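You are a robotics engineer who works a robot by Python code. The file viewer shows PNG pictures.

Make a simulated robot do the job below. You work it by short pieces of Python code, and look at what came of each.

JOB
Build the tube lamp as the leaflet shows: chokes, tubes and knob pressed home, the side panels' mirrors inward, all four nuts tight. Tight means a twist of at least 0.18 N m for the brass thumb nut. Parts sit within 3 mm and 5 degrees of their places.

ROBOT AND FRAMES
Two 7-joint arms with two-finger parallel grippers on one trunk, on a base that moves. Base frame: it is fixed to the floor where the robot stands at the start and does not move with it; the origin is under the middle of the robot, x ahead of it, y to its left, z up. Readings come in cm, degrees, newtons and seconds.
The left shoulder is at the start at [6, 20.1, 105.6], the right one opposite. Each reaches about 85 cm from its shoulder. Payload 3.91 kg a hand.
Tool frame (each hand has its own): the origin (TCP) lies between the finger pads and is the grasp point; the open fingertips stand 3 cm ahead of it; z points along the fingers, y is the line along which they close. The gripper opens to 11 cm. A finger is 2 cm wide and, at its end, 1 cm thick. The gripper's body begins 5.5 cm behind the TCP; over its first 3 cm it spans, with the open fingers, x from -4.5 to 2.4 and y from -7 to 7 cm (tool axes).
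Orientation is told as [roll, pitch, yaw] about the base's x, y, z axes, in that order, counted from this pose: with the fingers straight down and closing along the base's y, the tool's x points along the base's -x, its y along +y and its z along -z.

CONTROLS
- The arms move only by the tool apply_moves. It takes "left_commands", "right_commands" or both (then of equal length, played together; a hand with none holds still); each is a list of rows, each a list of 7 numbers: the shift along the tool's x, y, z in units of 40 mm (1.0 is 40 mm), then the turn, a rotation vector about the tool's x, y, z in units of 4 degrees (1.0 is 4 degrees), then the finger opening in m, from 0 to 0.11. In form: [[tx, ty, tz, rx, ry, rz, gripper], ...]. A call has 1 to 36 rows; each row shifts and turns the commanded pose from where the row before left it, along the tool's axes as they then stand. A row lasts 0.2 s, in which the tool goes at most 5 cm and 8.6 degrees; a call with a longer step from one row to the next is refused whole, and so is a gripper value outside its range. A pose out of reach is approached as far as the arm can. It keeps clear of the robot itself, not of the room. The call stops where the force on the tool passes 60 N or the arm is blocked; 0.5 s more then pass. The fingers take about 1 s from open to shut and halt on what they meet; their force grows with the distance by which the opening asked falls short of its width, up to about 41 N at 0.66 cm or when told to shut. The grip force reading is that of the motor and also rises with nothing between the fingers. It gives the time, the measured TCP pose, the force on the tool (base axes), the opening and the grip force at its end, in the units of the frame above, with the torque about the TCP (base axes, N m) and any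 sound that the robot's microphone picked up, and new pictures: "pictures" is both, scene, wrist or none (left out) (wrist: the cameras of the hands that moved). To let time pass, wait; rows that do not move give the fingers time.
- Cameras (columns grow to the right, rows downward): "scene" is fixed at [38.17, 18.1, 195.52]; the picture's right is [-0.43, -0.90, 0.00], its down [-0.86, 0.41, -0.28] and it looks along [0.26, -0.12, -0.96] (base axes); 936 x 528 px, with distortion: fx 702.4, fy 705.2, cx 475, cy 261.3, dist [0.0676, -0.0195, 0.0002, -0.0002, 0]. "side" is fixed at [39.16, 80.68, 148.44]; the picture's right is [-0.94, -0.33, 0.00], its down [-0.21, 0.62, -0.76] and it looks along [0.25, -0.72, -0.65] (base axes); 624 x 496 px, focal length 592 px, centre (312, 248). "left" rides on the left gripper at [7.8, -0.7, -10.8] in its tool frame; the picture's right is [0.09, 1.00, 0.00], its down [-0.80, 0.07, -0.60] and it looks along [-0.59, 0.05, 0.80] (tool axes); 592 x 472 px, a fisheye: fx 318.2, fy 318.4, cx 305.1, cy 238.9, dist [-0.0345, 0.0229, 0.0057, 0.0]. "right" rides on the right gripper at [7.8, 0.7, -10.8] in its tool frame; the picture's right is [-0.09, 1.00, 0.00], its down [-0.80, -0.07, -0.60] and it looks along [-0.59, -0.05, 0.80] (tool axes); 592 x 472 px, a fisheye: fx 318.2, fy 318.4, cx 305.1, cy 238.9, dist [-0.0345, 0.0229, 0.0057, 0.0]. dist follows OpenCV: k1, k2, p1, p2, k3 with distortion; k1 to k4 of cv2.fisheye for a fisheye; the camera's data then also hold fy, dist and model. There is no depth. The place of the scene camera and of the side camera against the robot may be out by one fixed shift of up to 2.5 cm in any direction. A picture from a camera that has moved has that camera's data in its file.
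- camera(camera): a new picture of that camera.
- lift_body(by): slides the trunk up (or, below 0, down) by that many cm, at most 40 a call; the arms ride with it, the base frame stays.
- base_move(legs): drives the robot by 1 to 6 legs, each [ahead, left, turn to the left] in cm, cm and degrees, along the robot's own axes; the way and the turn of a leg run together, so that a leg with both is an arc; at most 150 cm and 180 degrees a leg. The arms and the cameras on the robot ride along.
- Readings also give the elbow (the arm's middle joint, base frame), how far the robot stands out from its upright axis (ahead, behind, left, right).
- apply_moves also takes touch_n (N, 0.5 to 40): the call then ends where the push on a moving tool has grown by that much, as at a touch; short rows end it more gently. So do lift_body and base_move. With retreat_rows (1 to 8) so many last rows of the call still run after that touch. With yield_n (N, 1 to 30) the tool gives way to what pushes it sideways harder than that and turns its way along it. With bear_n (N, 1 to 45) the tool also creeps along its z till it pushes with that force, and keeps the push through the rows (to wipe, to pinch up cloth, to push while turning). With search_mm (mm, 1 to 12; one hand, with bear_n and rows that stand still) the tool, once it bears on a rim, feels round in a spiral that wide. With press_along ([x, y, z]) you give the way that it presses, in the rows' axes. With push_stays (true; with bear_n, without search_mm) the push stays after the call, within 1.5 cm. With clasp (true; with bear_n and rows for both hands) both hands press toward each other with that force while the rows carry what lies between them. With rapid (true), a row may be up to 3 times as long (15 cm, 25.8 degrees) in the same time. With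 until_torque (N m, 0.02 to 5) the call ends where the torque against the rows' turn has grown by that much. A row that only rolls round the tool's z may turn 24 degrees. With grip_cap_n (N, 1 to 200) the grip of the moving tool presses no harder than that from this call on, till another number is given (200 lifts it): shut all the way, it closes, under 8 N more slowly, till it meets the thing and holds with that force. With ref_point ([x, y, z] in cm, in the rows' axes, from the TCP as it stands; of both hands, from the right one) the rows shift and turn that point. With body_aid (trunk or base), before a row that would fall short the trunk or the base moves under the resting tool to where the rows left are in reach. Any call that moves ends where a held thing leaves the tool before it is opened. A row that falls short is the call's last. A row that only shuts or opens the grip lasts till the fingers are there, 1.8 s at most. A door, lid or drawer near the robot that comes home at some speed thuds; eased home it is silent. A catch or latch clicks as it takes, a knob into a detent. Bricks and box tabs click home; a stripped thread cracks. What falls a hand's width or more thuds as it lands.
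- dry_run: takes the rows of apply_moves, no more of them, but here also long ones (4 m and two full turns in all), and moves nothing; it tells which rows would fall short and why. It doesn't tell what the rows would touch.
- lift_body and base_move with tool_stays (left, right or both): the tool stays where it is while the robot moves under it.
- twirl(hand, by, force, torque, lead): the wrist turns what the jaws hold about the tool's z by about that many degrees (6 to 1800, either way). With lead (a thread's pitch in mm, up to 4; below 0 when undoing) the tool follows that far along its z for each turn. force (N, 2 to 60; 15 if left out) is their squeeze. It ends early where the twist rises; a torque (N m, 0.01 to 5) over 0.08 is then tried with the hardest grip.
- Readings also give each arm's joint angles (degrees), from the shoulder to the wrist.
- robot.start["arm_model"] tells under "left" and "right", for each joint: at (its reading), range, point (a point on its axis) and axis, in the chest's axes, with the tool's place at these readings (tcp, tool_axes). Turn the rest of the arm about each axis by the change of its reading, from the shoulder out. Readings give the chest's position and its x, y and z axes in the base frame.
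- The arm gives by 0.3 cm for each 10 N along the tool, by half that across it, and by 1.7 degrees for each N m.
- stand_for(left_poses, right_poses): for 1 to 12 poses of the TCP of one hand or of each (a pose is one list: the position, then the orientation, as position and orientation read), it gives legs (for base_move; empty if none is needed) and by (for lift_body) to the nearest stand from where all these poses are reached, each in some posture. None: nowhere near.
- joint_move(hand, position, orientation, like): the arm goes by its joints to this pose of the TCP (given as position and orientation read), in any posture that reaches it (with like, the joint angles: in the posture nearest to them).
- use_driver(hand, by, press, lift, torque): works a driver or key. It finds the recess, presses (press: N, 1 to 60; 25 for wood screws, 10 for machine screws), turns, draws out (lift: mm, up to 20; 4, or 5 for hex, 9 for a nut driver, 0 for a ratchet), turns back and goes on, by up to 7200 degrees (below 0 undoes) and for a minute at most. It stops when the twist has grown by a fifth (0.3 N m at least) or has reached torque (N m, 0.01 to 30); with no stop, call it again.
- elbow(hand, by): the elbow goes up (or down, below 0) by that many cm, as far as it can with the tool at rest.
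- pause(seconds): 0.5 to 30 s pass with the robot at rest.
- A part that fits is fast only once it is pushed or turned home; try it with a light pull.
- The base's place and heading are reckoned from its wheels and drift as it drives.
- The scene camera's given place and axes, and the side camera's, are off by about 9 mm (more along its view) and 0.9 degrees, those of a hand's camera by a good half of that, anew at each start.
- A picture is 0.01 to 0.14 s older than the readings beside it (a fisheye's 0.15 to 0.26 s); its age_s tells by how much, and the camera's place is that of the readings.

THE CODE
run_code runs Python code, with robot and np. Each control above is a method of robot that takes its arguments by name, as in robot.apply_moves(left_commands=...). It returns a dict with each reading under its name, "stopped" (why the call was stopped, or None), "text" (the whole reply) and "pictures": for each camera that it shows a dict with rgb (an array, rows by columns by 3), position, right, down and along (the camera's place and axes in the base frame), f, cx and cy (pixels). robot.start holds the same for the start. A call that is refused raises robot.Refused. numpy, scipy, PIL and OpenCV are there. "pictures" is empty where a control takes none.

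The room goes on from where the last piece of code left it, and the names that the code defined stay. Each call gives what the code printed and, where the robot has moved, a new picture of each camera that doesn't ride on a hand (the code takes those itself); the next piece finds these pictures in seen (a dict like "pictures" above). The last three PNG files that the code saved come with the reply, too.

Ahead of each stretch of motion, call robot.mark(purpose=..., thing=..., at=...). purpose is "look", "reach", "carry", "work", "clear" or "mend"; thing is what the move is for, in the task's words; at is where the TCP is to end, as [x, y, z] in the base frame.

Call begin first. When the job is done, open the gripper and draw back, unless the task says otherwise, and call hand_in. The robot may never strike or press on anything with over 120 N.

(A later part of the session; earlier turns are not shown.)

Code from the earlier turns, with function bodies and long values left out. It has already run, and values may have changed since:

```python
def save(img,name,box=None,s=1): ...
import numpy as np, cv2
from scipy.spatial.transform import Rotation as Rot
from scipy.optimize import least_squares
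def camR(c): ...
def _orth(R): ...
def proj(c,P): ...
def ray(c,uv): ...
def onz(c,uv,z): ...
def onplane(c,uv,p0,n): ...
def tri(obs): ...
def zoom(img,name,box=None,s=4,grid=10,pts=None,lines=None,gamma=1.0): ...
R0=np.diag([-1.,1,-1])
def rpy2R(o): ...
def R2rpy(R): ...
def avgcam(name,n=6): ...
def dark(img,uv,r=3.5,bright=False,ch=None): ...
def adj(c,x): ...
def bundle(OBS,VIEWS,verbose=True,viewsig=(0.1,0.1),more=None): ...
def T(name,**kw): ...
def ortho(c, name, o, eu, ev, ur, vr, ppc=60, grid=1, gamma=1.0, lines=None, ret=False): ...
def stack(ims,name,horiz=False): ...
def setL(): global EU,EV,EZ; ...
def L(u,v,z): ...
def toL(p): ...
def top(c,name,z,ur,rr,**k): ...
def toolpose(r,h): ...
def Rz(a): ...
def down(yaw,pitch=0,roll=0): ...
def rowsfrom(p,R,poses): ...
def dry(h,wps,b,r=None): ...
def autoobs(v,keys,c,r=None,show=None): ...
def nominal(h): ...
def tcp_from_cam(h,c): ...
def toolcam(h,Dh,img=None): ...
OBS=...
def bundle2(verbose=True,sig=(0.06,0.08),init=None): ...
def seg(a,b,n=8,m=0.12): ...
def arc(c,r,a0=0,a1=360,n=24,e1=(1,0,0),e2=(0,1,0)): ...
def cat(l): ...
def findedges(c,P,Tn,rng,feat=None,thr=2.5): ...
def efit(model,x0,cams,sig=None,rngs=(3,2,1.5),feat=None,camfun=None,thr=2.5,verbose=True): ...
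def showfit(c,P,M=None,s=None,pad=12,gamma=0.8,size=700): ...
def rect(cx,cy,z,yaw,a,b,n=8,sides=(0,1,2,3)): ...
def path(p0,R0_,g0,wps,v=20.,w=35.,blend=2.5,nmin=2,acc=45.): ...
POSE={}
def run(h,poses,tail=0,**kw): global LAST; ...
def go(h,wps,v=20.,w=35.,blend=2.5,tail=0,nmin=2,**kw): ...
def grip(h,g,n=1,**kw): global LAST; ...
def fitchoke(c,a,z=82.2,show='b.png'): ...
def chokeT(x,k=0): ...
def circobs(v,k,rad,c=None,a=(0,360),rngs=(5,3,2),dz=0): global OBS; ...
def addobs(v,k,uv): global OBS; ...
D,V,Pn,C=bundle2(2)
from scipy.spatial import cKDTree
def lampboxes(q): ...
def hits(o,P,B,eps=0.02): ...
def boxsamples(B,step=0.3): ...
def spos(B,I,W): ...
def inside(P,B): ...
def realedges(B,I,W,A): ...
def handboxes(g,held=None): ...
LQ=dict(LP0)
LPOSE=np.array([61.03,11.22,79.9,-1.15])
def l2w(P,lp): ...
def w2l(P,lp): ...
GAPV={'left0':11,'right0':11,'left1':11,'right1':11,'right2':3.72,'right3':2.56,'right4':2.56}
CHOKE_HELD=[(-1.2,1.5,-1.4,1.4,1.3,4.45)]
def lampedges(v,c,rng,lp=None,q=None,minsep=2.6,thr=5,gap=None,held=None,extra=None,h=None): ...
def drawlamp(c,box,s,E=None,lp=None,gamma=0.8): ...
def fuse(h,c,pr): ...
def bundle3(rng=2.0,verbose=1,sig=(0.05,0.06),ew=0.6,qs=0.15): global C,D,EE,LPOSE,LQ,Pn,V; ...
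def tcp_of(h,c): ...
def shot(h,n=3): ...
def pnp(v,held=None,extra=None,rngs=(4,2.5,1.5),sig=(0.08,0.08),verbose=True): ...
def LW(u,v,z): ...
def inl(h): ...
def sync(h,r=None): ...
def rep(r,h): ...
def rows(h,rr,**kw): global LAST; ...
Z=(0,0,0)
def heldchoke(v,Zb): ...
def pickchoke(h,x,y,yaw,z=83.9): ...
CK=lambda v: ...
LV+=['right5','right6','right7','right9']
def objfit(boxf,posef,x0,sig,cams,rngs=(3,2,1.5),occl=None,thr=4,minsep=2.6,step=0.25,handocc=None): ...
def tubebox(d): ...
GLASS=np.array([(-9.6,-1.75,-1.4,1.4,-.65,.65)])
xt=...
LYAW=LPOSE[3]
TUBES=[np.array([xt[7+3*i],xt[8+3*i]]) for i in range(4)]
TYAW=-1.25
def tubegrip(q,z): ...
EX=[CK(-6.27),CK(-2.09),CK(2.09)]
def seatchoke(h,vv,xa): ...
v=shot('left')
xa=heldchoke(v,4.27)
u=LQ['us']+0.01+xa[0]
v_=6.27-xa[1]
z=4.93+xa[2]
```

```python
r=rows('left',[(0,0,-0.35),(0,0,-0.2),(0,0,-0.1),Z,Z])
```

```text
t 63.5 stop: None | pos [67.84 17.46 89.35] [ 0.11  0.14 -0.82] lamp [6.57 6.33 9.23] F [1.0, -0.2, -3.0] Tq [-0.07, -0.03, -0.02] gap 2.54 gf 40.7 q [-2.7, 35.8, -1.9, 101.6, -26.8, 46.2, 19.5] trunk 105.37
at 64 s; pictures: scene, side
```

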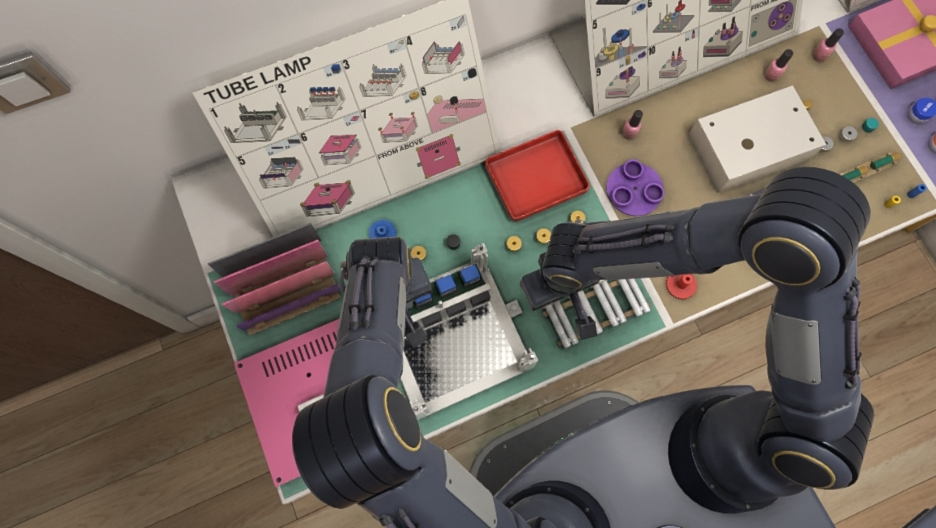

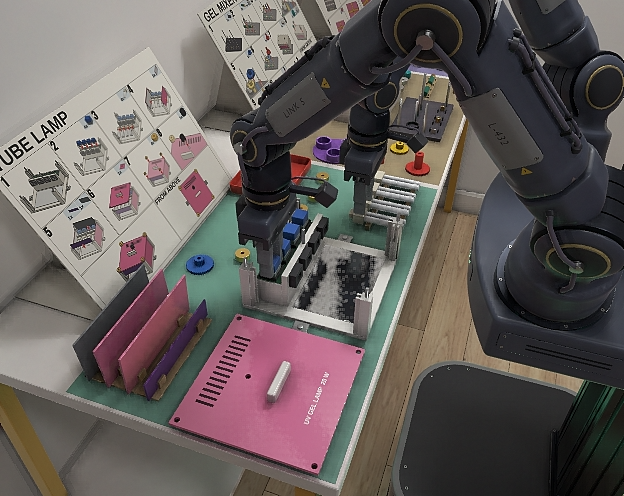

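```python
r=rows('left',[(0,0,-0.06),Z,Z])
LV+=['left11','left12']
circobs('left11','N1',1.28);circobs('left11','N2',1.28)
addobs('left11','LFR',dark(C['left11']['rgb'],(406.7,192),6.5,ch=0))
ED=bundle3(1.5,sig=(0.08,0.07))
def pbox(l,h,t): return np.array([(-t/2,t/2,-l/2,l/2,-h,0)])
def ppose(a): return (Rz(a[3])@Rot.from_euler('y',a[4],degrees=True).as_matrix(),np.array(a[:3]))
def fitpanels(cams,x0,sig,**k):
    # one composite per panel, occluded by the others
    pass
PAN={}
init={'pur':([76.6,33.45,83.5,-0.9,0],3.4),'p3':([79.4,33.45,87.75,-1.0,-2],7.5),'p2':([83.3,33.4,87.8,-1,0],7.5),'grey':([86.5,33.35,87.8,-1.5,0],7.5)}
def others(k):
    o=[];R,p=ppose(init[k][0])
    for kk,(a,h) in init.items():
        if kk!=k:
            d=(np.array(a[:3])-p)@Rz(a[3]);o.append((d[0]-.35,d[0]+.35,d[1]-8.75,d[1]+8.75,d[2]-h-.2,d[2]+.15))
    o.append((-15,15,-7.6,7.6,79-p[2],81.9-p[2]))
    return np.array(o)
ims=[]
for k,(a,h) in init.items():
    x,show=objfit(lambda x:pbox(x[5],x[6],x[7]),lambda x:[ppose(x)],a+[17.2,h,0.3],[.5,.5,.3,2,3,.2,.2,.03],{v:C[v] for v in ['scene0','side0','left1','right1']},occl=others(k),minsep=0.5,rngs=(2,1.5,1.2),step=0.4)
    PAN[k]=x;ims.append(show('side0',size=380))
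stack(ims,'a.png',True)
```

```text
t 64.2 stop: None | pos [67.85 17.45 89.35] [ 0.11  0.22 -0.82] lamp [6.57 6.32 9.24] F [-0.2, 1.1, -5.7] Tq [0.01, -0.04, -0.04] gap 2.54 gf 40.6 q [-2.7, 35.9, -1.9, 101.5, -26.8, 46.3, 19.5] trunk 105.37
x [75.918 10.802  1.272] sd [0.009 0.008 0.006] n 32 med 0.1
x [70.724 -4.653  1.273] sd [0.01  0.011 0.007] n 32 med 0.12
E [ 0.08 -0.03 -0.01  0.94  3.  ] cost 772.1 lamp [61.142 11.279 80.109 -1.153]
{'B': 10.25, 'zb': 0.45, 'a1': 3.21, 'a2': 4.18, 'b': 8.32, 'zw': 7.01, 'u2': 8.62, 'zk': 4.76, 'pu': 8.45, 'pb': 8.18, 'zp': 4.96, 'us': 6.69, 'ia': 2.31, 'ib': 2.72, 't': 0.27, 'zr': 5.6, 'pitch': 4.19, 's1': 2.03, 'sw': 1.52, 'zs1': 4.52, 'zs2': 6.96, 'pc': 9.48, 'pw': 0.78, 'zt': 8.19, 'sl': 0.24, 'ft': 0.3, 'fl': 0.69, 'zf': 8.0, 'tb': 12.44, 'tw': 1.17, 'tz': 0.19}
scene [-0.6  -2.31  0.7  -0.05  0.32 -0.83]
side [-1.19 -0.61  0.66  0.2   0.66 -0.04]
left [-0.25 -0.09 -0.73  0.3  -0.01  0.23]
right [-0.12 -0.21  0.2   0.69  0.   -0.05]
mount left [  8.11  -1.06 -11.35]
mount right [  7.92   0.69 -10.51]
left0 [-0.01 -0.01  0.04  0.01 -0.   -0.02]
right0 [ 0.   -0.01 -0.02  0.02  0.01  0.02]
left1 [ 0.01 -0.04 -0.12 -0.03  0.01 -0.02]
right1 [ 0.06 -0.17 -0.2   0.04  0.08  0.01]
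right2 [-0.01 -0.05  0.1   0.03 -0.05 -0.04]
right4 [ 0.03  0.1  -0.04 -0.01  0.01  0.02]
right5 [-0.05 -0.   -0.01  0.04  0.    0.03]
right6 [ 0.02  0.03  0.12 -0.06 -0.03 -0.05]
right7 [-0.    0.09  0.03 -0.06  0.02  0.03]
right8 [ 0.05 -0.03  0.03  0.    0.01  0.01]
right9 [ 0.07 -0.   -0.    0.   -0.01 -0.01]
left10 [-0.04 -0.09  0.03  0.01 -0.02  0.  ]
left11 [-0.12  0.21 -0.04  0.07  0.   -0.01]
left12 [-0.01 -0.07  0.04 -0.06 -0.02  0.03]
x [76.436, 33.446, 83.545, -1.108, 4.853, 17.262, 3.396, 0.025] 
sd [0.014, 0.009, 0.03, 0.038, 0.531, 0.018, 0.063, 0.007] med 0.2
x [79.248, 33.398, 87.809, -1.137, -0.682, 17.32, 7.57, 0.014] 
sd [0.012, 0.006, 0.02, 0.032, 0.166, 0.013, 0.055, 0.006] med 0.18
x [83.148, 33.298, 87.809, -1.108, 4.781, 17.259, 7.439, 0.022] 
sd [0.012, 0.006, 0.018, 0.038, 0.235, 0.011, 0.065, 0.007] med 0.2
x [86.126, 33.235, 87.712, -1.479, 2.108, 17.184, 6.841, 0.031] 
sd [0.012, 0.006, 0.018, 0.041, 0.245, 0.012, 0.089, 0.008] med 0.19
at 64 s; pictures: scene, side, a.png
```

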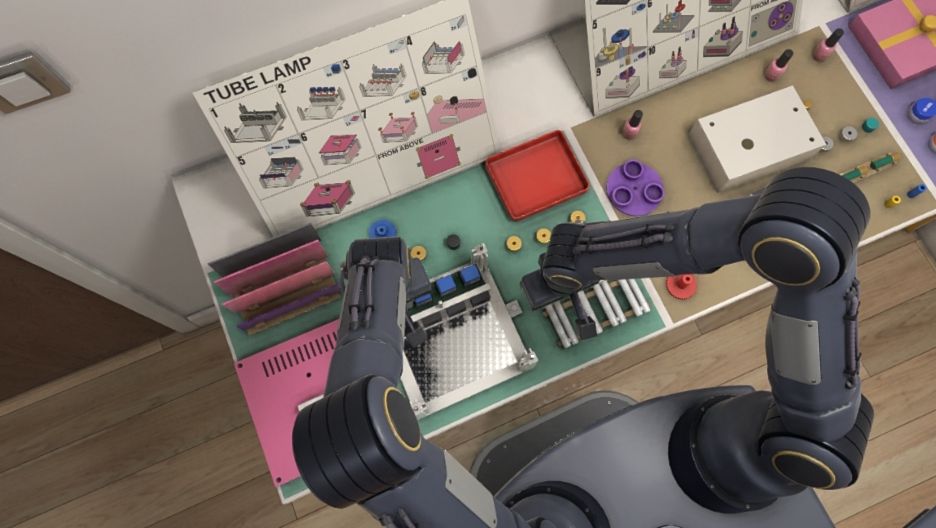

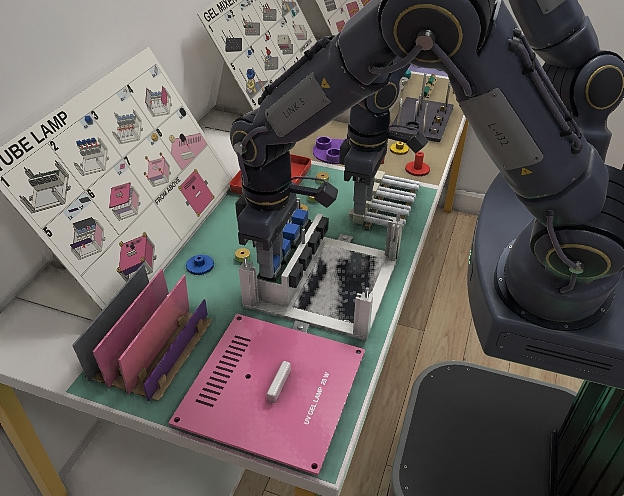

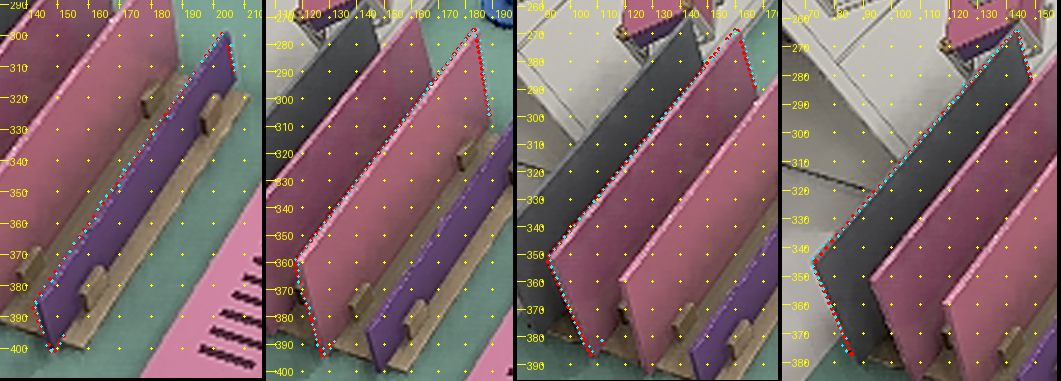

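```python
LYAW=LPOSE[3]
p=POSE['left'][0]
robot.mark(purpose='clear',thing='choke',at=[p[0],p[1],95])
r=grip('left',3.1);p=POSE['left'][0]
robot.mark(purpose='reach',thing='side panel',at=[79.25,33.4,93.5])
r=go('left',[((p[0],p[1],95.3),LYAW,3.1),((79.25,33.4,96),88.85,2.2),((79.25,33.4,93.5),88.85,2.2)],blend=2.0,w=40,tail=1)
vl=shot('left')
zoom(C[vl]['rgb'],'a.png',(0,0,592,330),2.6,grid=20)
v=shot('right')
TD=[1.9,2.93,1.85,1.07,1.56,1.0]
def fitrack(v,idx):
    x0=[0,0,81.47,0]
    x,show=objfit(lambda x:tubebox(TD),lambda x:[(Rz(TYAW+x[3]),np.array([TUBES[i][0]+x[0],TUBES[i][1]+x[1],x[2]])) for i in idx],x0,[.5,.5,.05,1],{v:C[v]},occl=GLASS,rngs=(5,3,2,1.5),handocc={v:('right',GAPV[v])})
    show(v,pad=50,size=1100).save('b.png');return x
x=fitrack(v,[0,1,2,3])
```

```text
t 65.4 stop: None | pos [67.81 17.44 89.39] [ 0.09  0.21 -0.87] lamp [6.54 6.29 9.28] F [0.1, -1.0, -0.3] Tq [0.05, 0.01, 0.02] gap 3.14 gf 0.3 q [-2.7, 35.9, -1.9, 101.6, -26.8, 46.3, 19.5] trunk 105.38
t 70.0 stop: None | pos [79.42 33.28 93.62] [ 0.13  0.17 88.71] lamp [17.83 22.36 13.52] F [0.2, -0.6, 0.0] Tq [0.01, 0.01, 0.0] gap 2.23 gf 0.0 q [3.7, 47.0, -19.4, 62.1, -5.4, 66.8, 74.0] trunk 105.38
view left13
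view right14
x [-0.124, 0.135, 81.554, 0.071] 
sd [0.005, 0.005, 0.009, 0.13] med 0.33
at 70 s; pictures: scene, side, a.png, b.png
```

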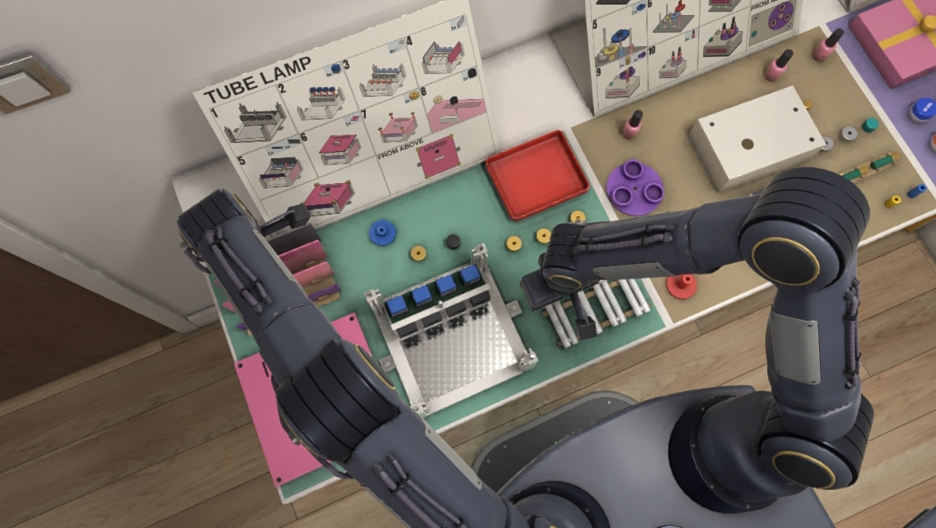

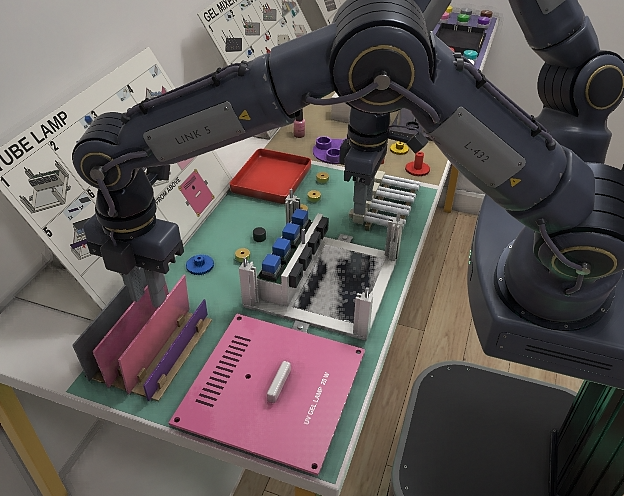

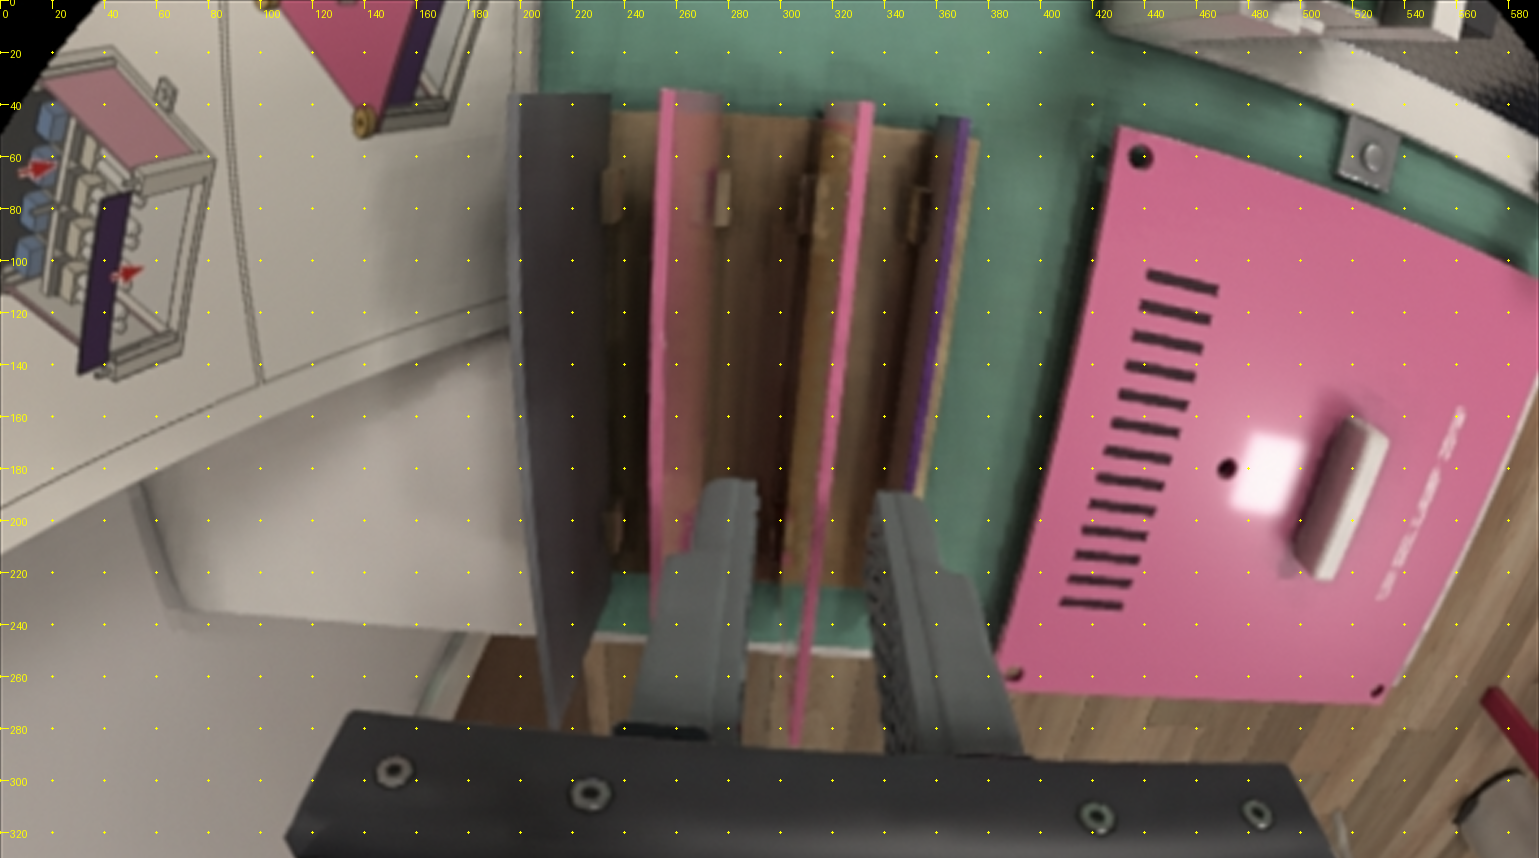

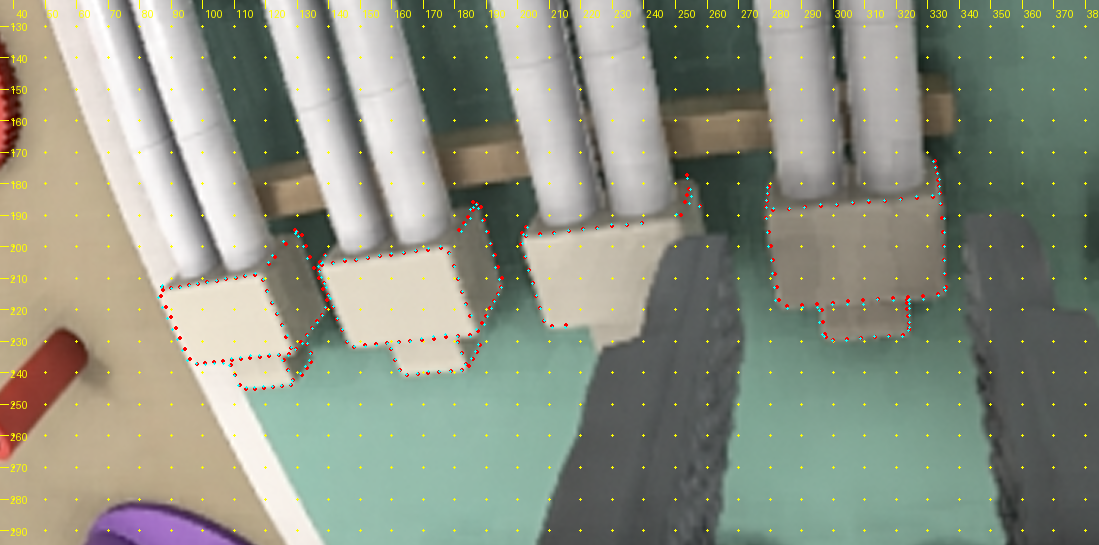

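```python
def picktube(i,x):
    t=tubegrip(TUBES[i]+x[:2],x[2]+2.55);yaw=TYAW+x[3]
    robot.mark(purpose='reach',thing='tube',at=list(t))
    r=go('right',[(t+[0,0,1.7],yaw,3.45),(t,yaw,3.45)],v=6,blend=0.5,touch_n=4)
    if r['stopped']: return r
    return grip('right',0,n=2)
r=picktube(0,x)
v=shot('right')
def heldtube(v,x0=(-1.25,0,2.55,0,0),size=800):
    tc=toolcam('right',D['right'],C[v]['rgb'])
    def pose(x): return [(R0@Rot.from_euler('zy',[x[3],x[4]],degrees=True).as_matrix(),np.array(x[:3]))]
    g=GAPV[v];fb=np.array([(-1.0,1.0,g/2-.1,g/2+1.1,-6,3.1),(-1.0,1.0,-g/2-1.1,-g/2+.1,-6,3.1)])
    x,show=objfit(lambda x:tubebox(TD),pose,x0,[.3,.1,.15,.5,.5],{0:tc},occl=GLASS,rngs=(5,3,2,1.5),handocc={0:('right',fb)},thr=2,step=0.15)
    show(0,pad=45,size=size).save('b.png');return x
xh=heldtube(v)
zoom(C[v]['rgb'],'a.png',(180,0,430,290),4.5,grid=20)
```

```text
t 71.5 stop: None | pos [59.23 -5.99 84.15] [-0.18  0.23 -1.47] lamp [ -1.56 -17.3    4.04] F [0.2, -0.5, 0.3] Tq [-0.02, 0.0, -0.01] gap 3.51 gf 0.0 q [-31.4, 48.3, -5.8, 111.4, -25.7, 32.6, 52.0] trunk 105.38
t 72.5 stop: None | pos [59.25 -6.05 84.13] [-0.17  0.26 -1.02] lamp [ -1.54 -17.36   4.03] F [0.4, -0.4, -0.5] Tq [0.01, 0.0, 0.01] gap 2.89 gf 40.8 q [-31.2, 48.4, -5.7, 111.3, -25.9, 32.7, 51.5] trunk 105.38
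view right15
x [-1.05, 0.012, 2.209, 0.022, 0.163] 
sd [0.045, 0.007, 0.057, 0.282, 0.335] med 0.33
at 73 s; pictures: scene, side, b.png, a.png
```

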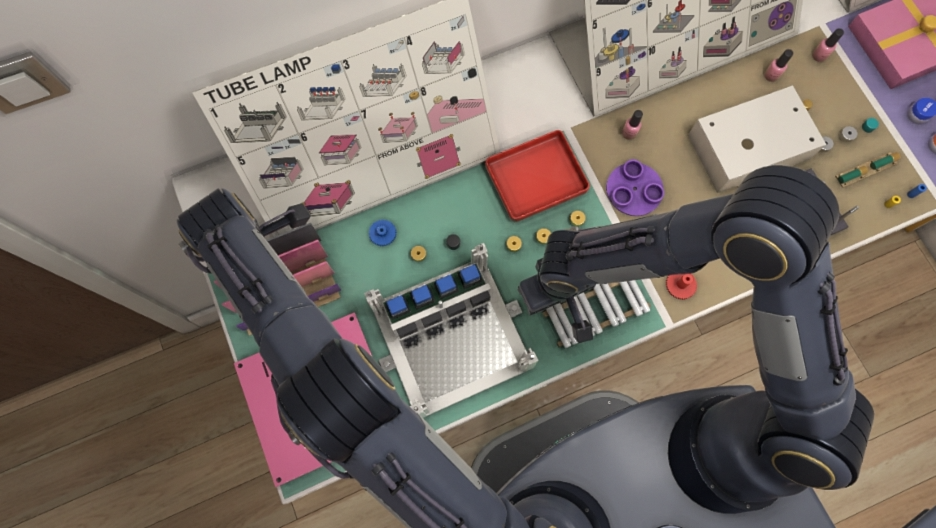

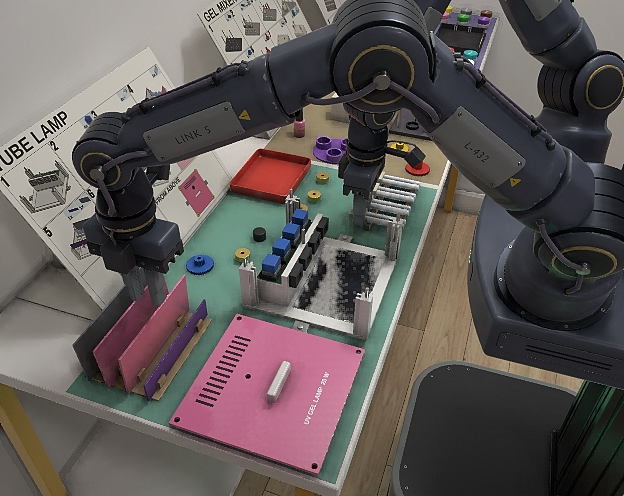

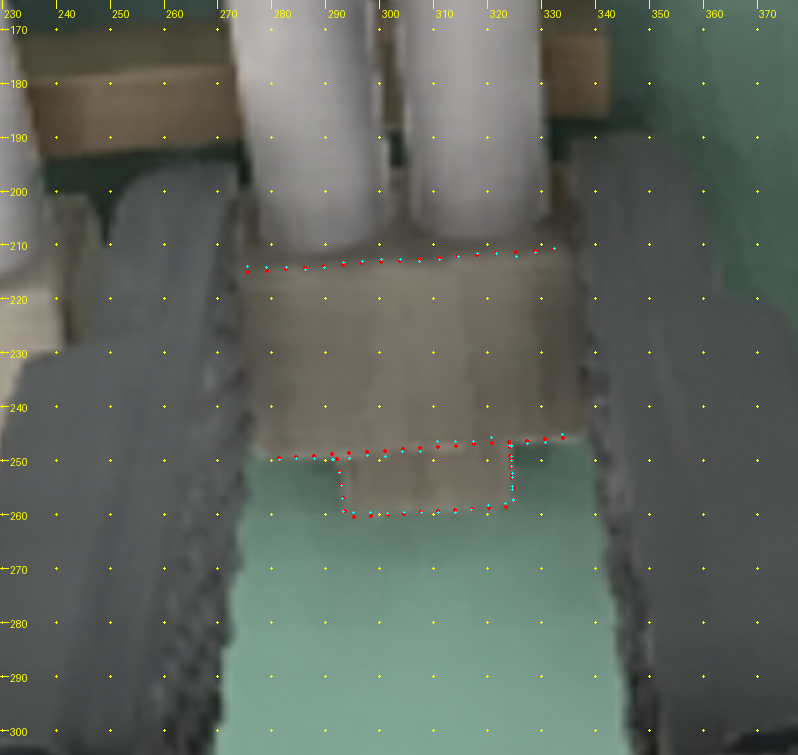

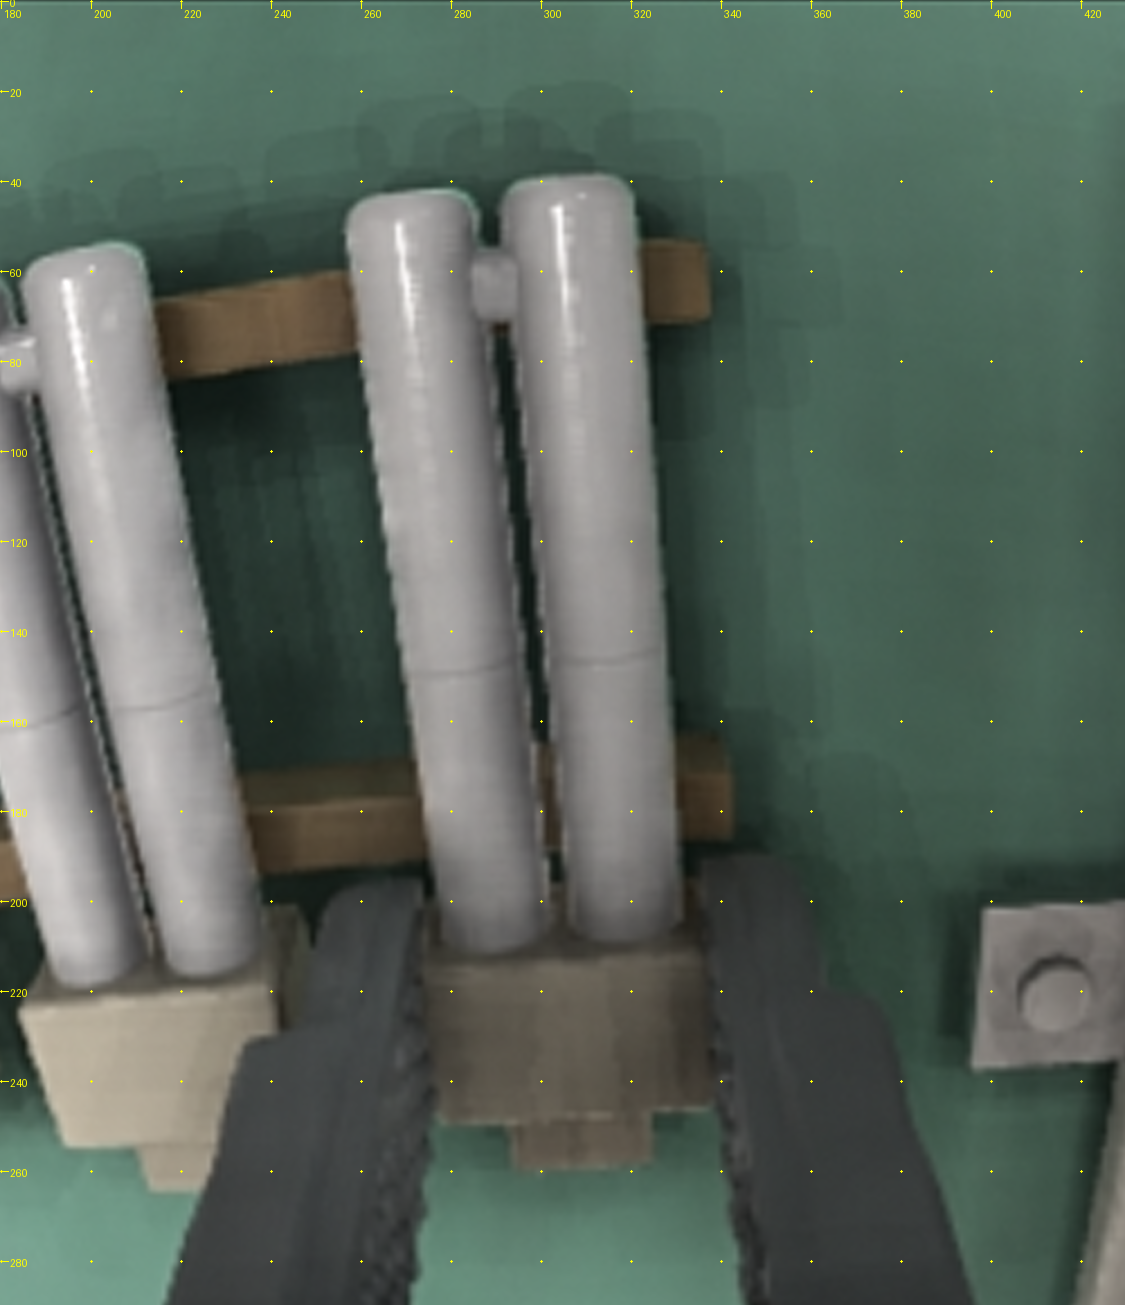

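```python
def objobs(B,poses,c,rng,occl=None,hand=None,thr=4,minsep=2.6,step=0.25,use=None):
    I0,W0,A0_=boxsamples(B,step);k=realedges(B,I0,W0,A0_);I0,W0,A0_=I0[k],W0[k],A0_[k];OB=[]
    for j,(R,p) in enumerate(poses):
        if use is not None and j not in use: continue
        Pw=spos(B,I0,W0)@R.T+p;vis=((Pw-c['position'])@c['along'])>2
        for R2,p2 in poses: vis&=~hits((c['position']-p2)@R2,(Pw-p2)@R2,B if occl is None else np.concatenate([B,occl]))
        if hand:
            h,g=hand;tc=toolcam(h,D[h]);Pt=tc['position']+((Pw-c['position'])@camR(c).T)@camR(tc)
            vis&=~hits(tc['position'],Pt,handboxes(g) if np.isscalar(g) else g,0)
        if vis.sum()<3: continue
        I,W,Pw,Tn=I0[vis],W0[vis],Pw[vis],np.eye(3)[A0_[vis]]@R.T
        uv=proj(c,Pw);t=proj(c,Pw+0.02*Tn)-uv;ln=np.linalg.norm(t,axis=1);t/=ln[:,None];n=np.stack([-t[:,1],t[:,0]],1);keep=ln>0.05
        for i,nb in enumerate(cKDTree(uv).query_ball_point(uv,minsep+3.5)):
            d=uv[nb]-uv[i];dn=np.abs(d@n[i]);dt=np.abs(d@t[i])
            if ((dn>0.45)&(dn<minsep)&(dt<3.2)&(np.abs(t[nb]@t[i])>0.8)).any(): keep[i]=False
        if keep.sum()<2: continue
        q,n,ok=findedges(c,Pw[keep],Tn[keep],rng,thr=thr)
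        if ok.any(): OB.append((j,I[keep][ok],W[keep][ok],q[ok],n[ok]))
    return OB
EX4=[CK(-6.28),CK(-2.09),CK(2.09),CK(6.28)]
P15=POSE['right']
for v in ['right14','right15']: pnp(v,None,EX4)
circobs('right14','N2',1.28,a=(90,270))
tv={'right2':[0,1,2,3],'right6':[0,1,2,3],'right3':[0,1,2,3],'right14':[0,1,2,3],'right15':[1,2,3],'right1':[0,1,2,3],'scene0':[0,1,2,3],'side0':[0,1,2,3],'right0':[0,1,2,3]}
hvs=[v for v in tv if v.startswith('right')]
xx=np.concatenate([xt,np.zeros(6*len(hvs))]);xx0=xx.copy();Bl,_=lampboxes(LQ)
tp=lambda x:[(Rz(x[9+3*i]),np.array([x[7+3*i],x[8+3*i],x[6]])) for i in range(4)]
def cv_(x,v): return adj(C[v],x[19+6*hvs.index(v):25+6*hvs.index(v)]) if v in hvs else C[v]
rob=lambda e:np.sign(e)*np.sqrt(2.25*np.log1p(e*e/2.25))
for rng in(4,2.5,1.5,1.5):
    TO={v:objobs(tubebox(xx[:6]),tp(xx),cv_(xx,v),rng,GLASS,('right',GAPV[v]) if v in hvs else None,use=u) for v,u in tv.items()}
    LE={v:lampedges(v,cv_(xx,v),rng) for v in hvs}
    def f(x):
        B=tubebox(x[:6]);ps=tp(x);r=[]
        for v in tv:
            c=cv_(x,v)
            for j,I,W,q,n in TO[v]: r.append(rob(((proj(c,spos(B,I,W)@ps[j][0].T+ps[j][1])-q)*n).sum(1)/.35))
            if v in hvs:
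                if LE[v] is not None:
                    I,W,q,n=LE[v];r.append(rob(((proj(c,l2w(spos(Bl,I,W),LPOSE))-q)*n).sum(1)/.35)*.7)
                o=[a for a in OBS if a[0]==v]
                if o: r.append(rob((proj(c,[Pn[a[1]] for a in o])-np.array([a[2] for a in o])).ravel()/.3))
        r.append((x-xx0)/np.array([.3]*7+[.5,.5,1]*4+[.08,.08,.08,.08,.08,.08]*len(hvs)))
        return np.concatenate(r)
    s=least_squares(f,xx,max_nfev=8);xx=s.x
print(xx[:19].round(3),np.median(np.abs(s.fun))*.35)
for v in hvs: print(v,xx[19+6*hvs.index(v):25+6*hvs.index(v)].round(2),tcp_of('right',cv_(xx,v))[0].round(2))
print(P15[0])
```

```text
pnp [-0.01 -0.04  0.02 -0.2   0.02  0.08] n 314 med 0.37 tcp in lamp [ -1.56 -17.42   6.81] [-0.04  0.01 -1.57]
pnp [ 0.1  -0.02  0.04 -0.13 -0.04 -0.18] n 234 med 0.31 tcp in lamp [ -1.5  -17.28   4.  ] [-0.31  0.15 -0.9 ]
x [70.778 -5.319  1.291] sd [0.038 0.059 0.033] n 13 med 0.39
[  1.93    2.949   1.7     1.015   1.565   0.936  81.624  60.65   -6.061
  -1.114  60.559 -10.453  -1.201  60.475 -14.849  -1.218  60.388 -19.242
  -0.985] 0.16620443620242434
right2 [ 0.01  0.   -0.01  0.   -0.03 -0.02] [ 65.12 -14.89  88.13]
right6 [-0.03  0.14 -0.3  -0.02  0.06  0.15] [ 65.6  -19.73  87.76]
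right3 [-0.1  -0.13 -0.05 -0.17  0.17  0.14] [ 65.28 -14.81  83.84]
right14 [-0.    0.04 -0.03 -0.01 -0.04 -0.17] [59.25 -6.11 86.97]
right15 [-0.02  0.03 -0.04  0.04 -0.09  0.01] [59.29 -6.01 84.15]
right1 [ 0.04 -0.04 -0.01 -0.05 -0.03 -0.  ] [ 57.76 -10.41 117.42]
right0 [-0.01 -0.    0.05  0.01  0.04  0.02] [ 37.13  -7.09 117.32]
[59.25414949 -6.05176065 84.13217457]
at 73 s; pictures: none, as the robot has not moved
```

```python
TD=[1.93,2.95,1.76,1.02,1.57,0.98];TZ=81.59
TUBES=[np.array([xx[7+3*i],xx[8+3*i]]) for i in range(4)];TYAW=-1.15
def heldtube(v,z,size=800):
    tc=toolcam('right',D['right'],C[v]['rgb'])
    def pose(x): return [(R0@Rot.from_euler('zy',[x[3],x[4]],degrees=True).as_matrix(),np.array(x[:3]))]
    g=GAPV[v];fb=np.array([(-1.0,1.0,g/2-.1,g/2+1.1,-6,3.1),(-1.0,1.0,-g/2-1.1,-g/2+.1,-6,3.1)])
    x,show=objfit(lambda x:tubebox(TD),pose,[-1.25,0,z,0,0],[.3,.1,.01,.3,.05],{0:tc},occl=GLASS,rngs=(5,3,2,1.5),handocc={0:('right',fb)},thr=2,step=0.15)
    show(0,pad=45,size=size).save('b.png');return x
xh=heldtube('right15',2.56);IMG_GRASP=C['right15']['rgb']
POSE['right']=P15
def carrytube(vv,xh):
    p=POSE['right'][0];t=LW(-0.85,vv,5.74+xh[2])
    robot.mark(purpose='carry',thing='tube',at=list(t))
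    return go('right',[((p[0],p[1],95.0),LYAW,0),((t[0],t[1],95.0),LYAW,0),(t,LYAW,0)],blend=2.0,tail=2)
r=carrytube(6.28,xh)
TUBE_HELD=[(-1.5,0.9,-1.6,1.6,1.5,3.6),(-2.5,-1.2,-.95,.95,1.9,3.2),(0.6,8.6,-1.45,1.45,1.8,3.3)]
v=shot('right');E=pnp(v,TUBE_HELD,EX4);xh=heldtube(v,2.56)
drawlamp(C[v],(100,20,420,320),4,E).save('a.png')
cs=dict(C['side0']);cs['rgb']=avgcam('side',3)[0]['rgb']
zoom(cs['rgb'],'c.png',(270,235,360,310),12,gamma=0.7)
```

```text
x [-1.34, 0.002, 2.55, 0.222, -0.034] 
sd [0.008, 0.007, 0.01, 0.226, 0.049] med 0.38
t 75.6 stop: None | pos [60.53 17.49 88.54] [ 0.04 -0.2  -1.33] lamp [-0.73  6.19  8.43] F [-0.9, 0.5, 0.5] Tq [-0.04, -0.02, 0.01] gap 2.89 gf 41.2 q [-49.4, 67.6, 1.0, 71.0, -16.4, 57.8, 62.0] trunk 105.43
view right16
pnp [ 0.   -0.03 -0.02 -0.14 -0.   -0.13] n 854 med 0.35 tcp in lamp [-0.75  6.2   8.45] [-0.06 -0.34 -1.23]
x [-1.353, 0.015, 2.548, -0.078, -0.037] 
sd [0.009, 0.007, 0.01, 0.232, 0.049] med 0.32
at 76 s; pictures: scene, side, b.png, a.png, c.png
```

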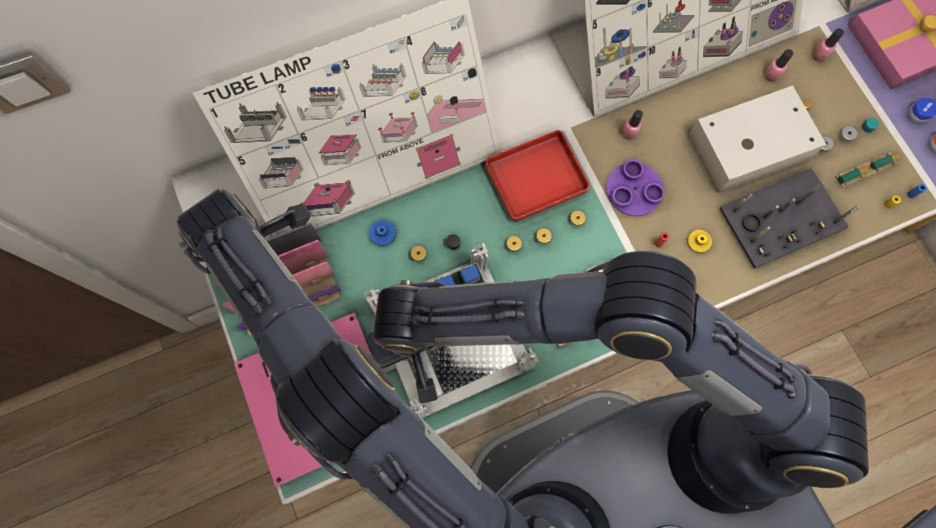

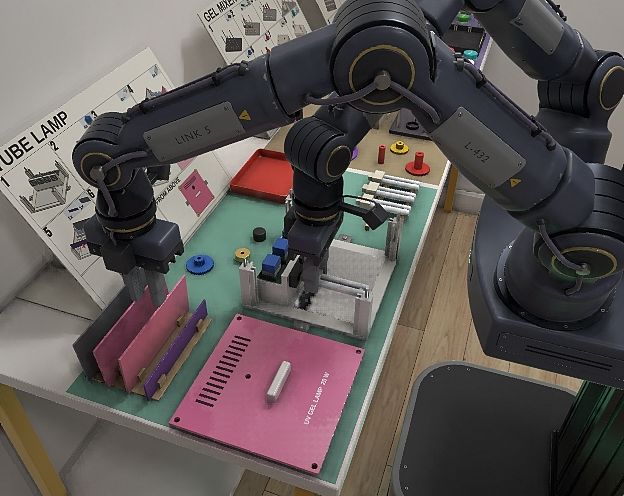

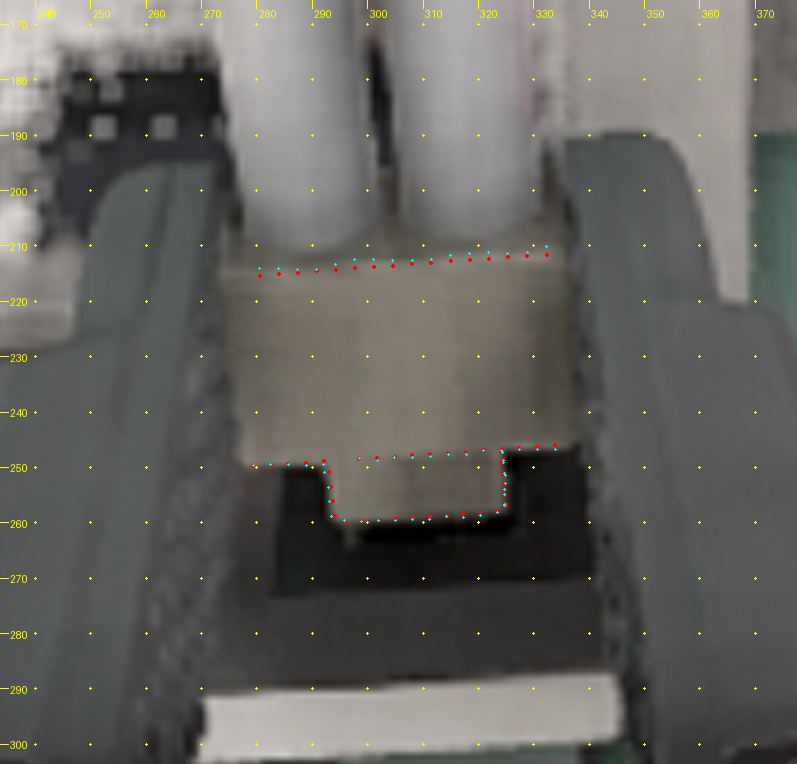

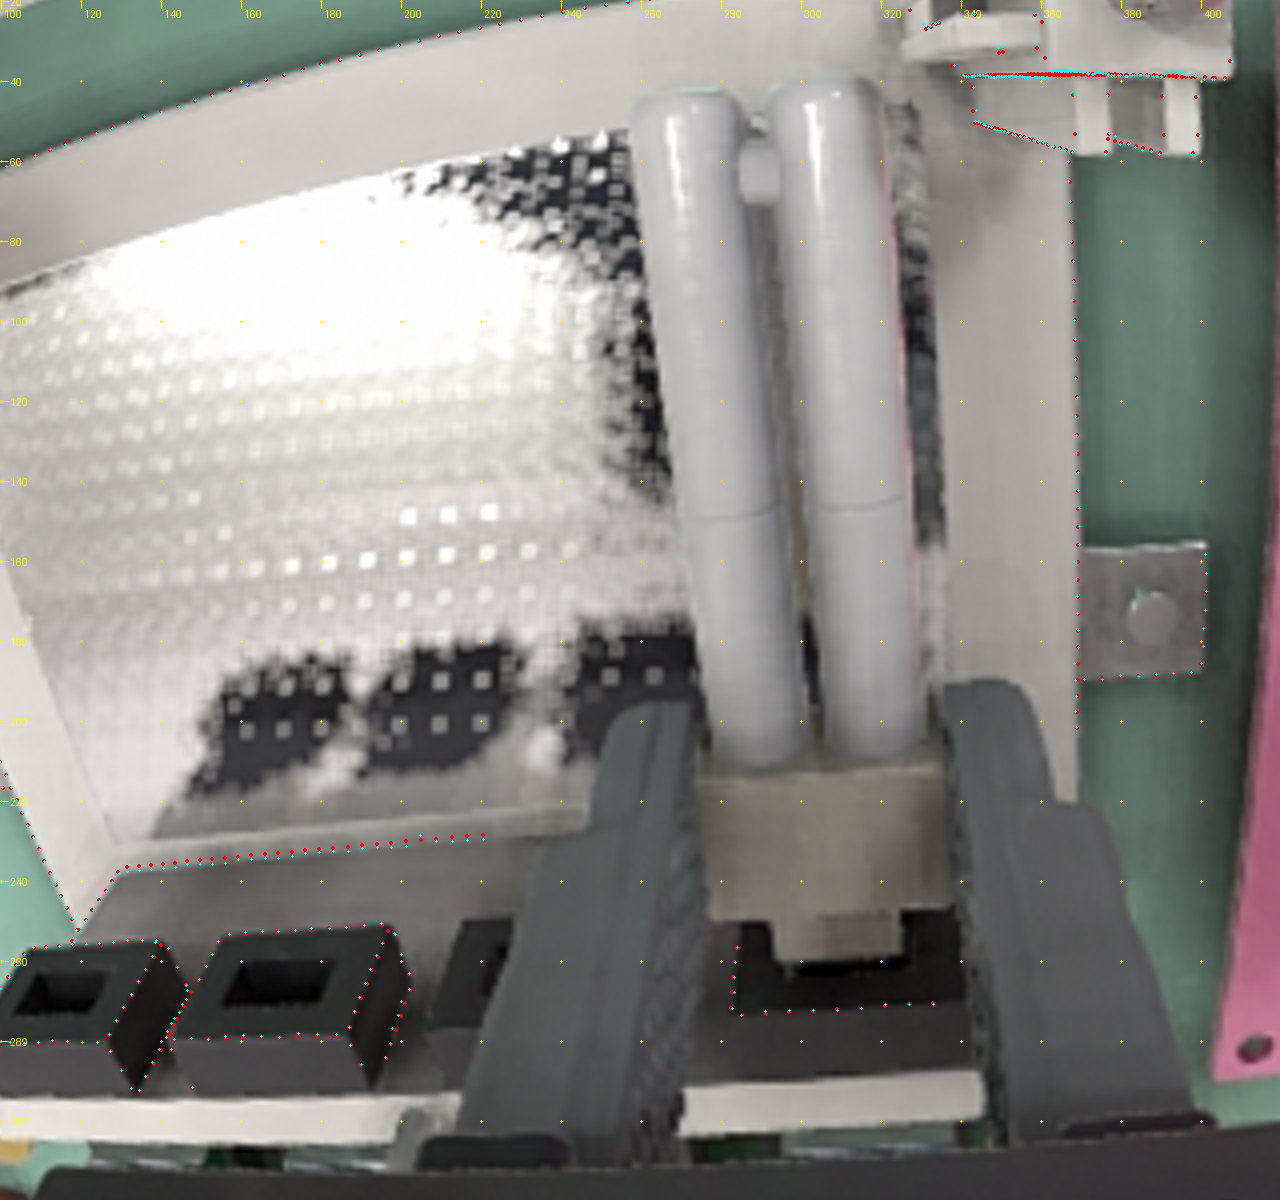

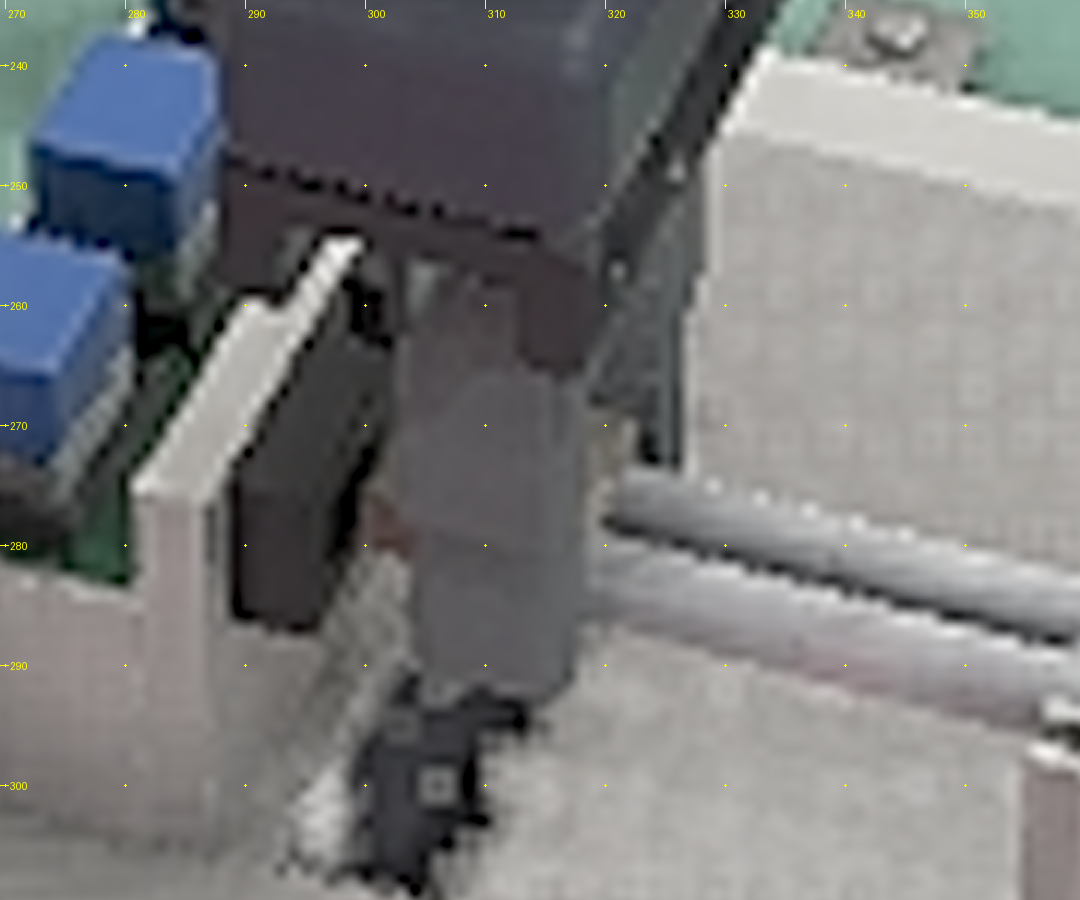

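```python
EU=Rz(LYAW)[:,0];EV=Rz(LYAW)[:,1]
def mouth(x,k):
    zc,hh,hw,dv=x;l=[]
    for vc in(-6.285,-2.095):
        f=lambda a,b:LW(LQ['s1'],vc+dv+a,zc+b)
        l+=[seg(f(-hw,-hh),f(hw,-hh),8),seg(f(-hw,hh),f(hw,hh),8),seg(f(-hw,-hh),f(-hw,hh),4,.25),seg(f(hw,-hh),f(hw,hh),4,.25)]
    return cat(l)
xm,M=efit(mouth,[5.75,0.55,0.85,0],{0:C[v]},rngs=(2,1.5),thr=1.5)
showfit(C[v],mouth(xm,0)[0],M[0],size=1000,gamma=.5).save('a.png')
p,R=POSE['right']
def glass_sil(x,k,c):
    # silhouettes of the two glass legs, in the tool frame: z height, pitch, radius, half spacing
    z,pit,rr,hs=x;l=[]
    for sy,sides in ((1,(1,)),(-1,(-1,))) if k=='side' else ((1,(1,-1)),(-1,(1,-1))):
        a=p+R@np.array([2.8,sy*hs,z+np.radians(pit)*2.8]);b=p+R@np.array([6.5,sy*hs,z+np.radians(pit)*6.5])
        n=np.cross(b-a,a-c['position']);n/=np.linalg.norm(n)
        if k=='side': n*=-np.sign(n[2])
        for s_ in sides: l.append(seg(a+s_*rr*n,b+s_*rr*n,12,0))
    return cat(l)
cams={'side':cs,'hand':C[v]}
m=lambda x,k:glass_sil(x,k,cams[k])
xg,M=efit(m,[2.56,0,0.58,0.7],cams,sig=[.3,.3,.05,.05],rngs=(2,1.5,1.2))
stack([showfit(cams[k],m(xg,k)[0],M[k]) for k in cams],'b.png',True)
```

```text
x [ 5.753  0.513  0.858 -0.01 ] sd [0.007 0.007 0.007 0.007] n 48 med 0.14
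x [2.468 0.081 0.589 0.672] sd [0.027 0.284 0.003 0.003] n 71 med 0.21
at 76 s; pictures: a.png, b.png
```

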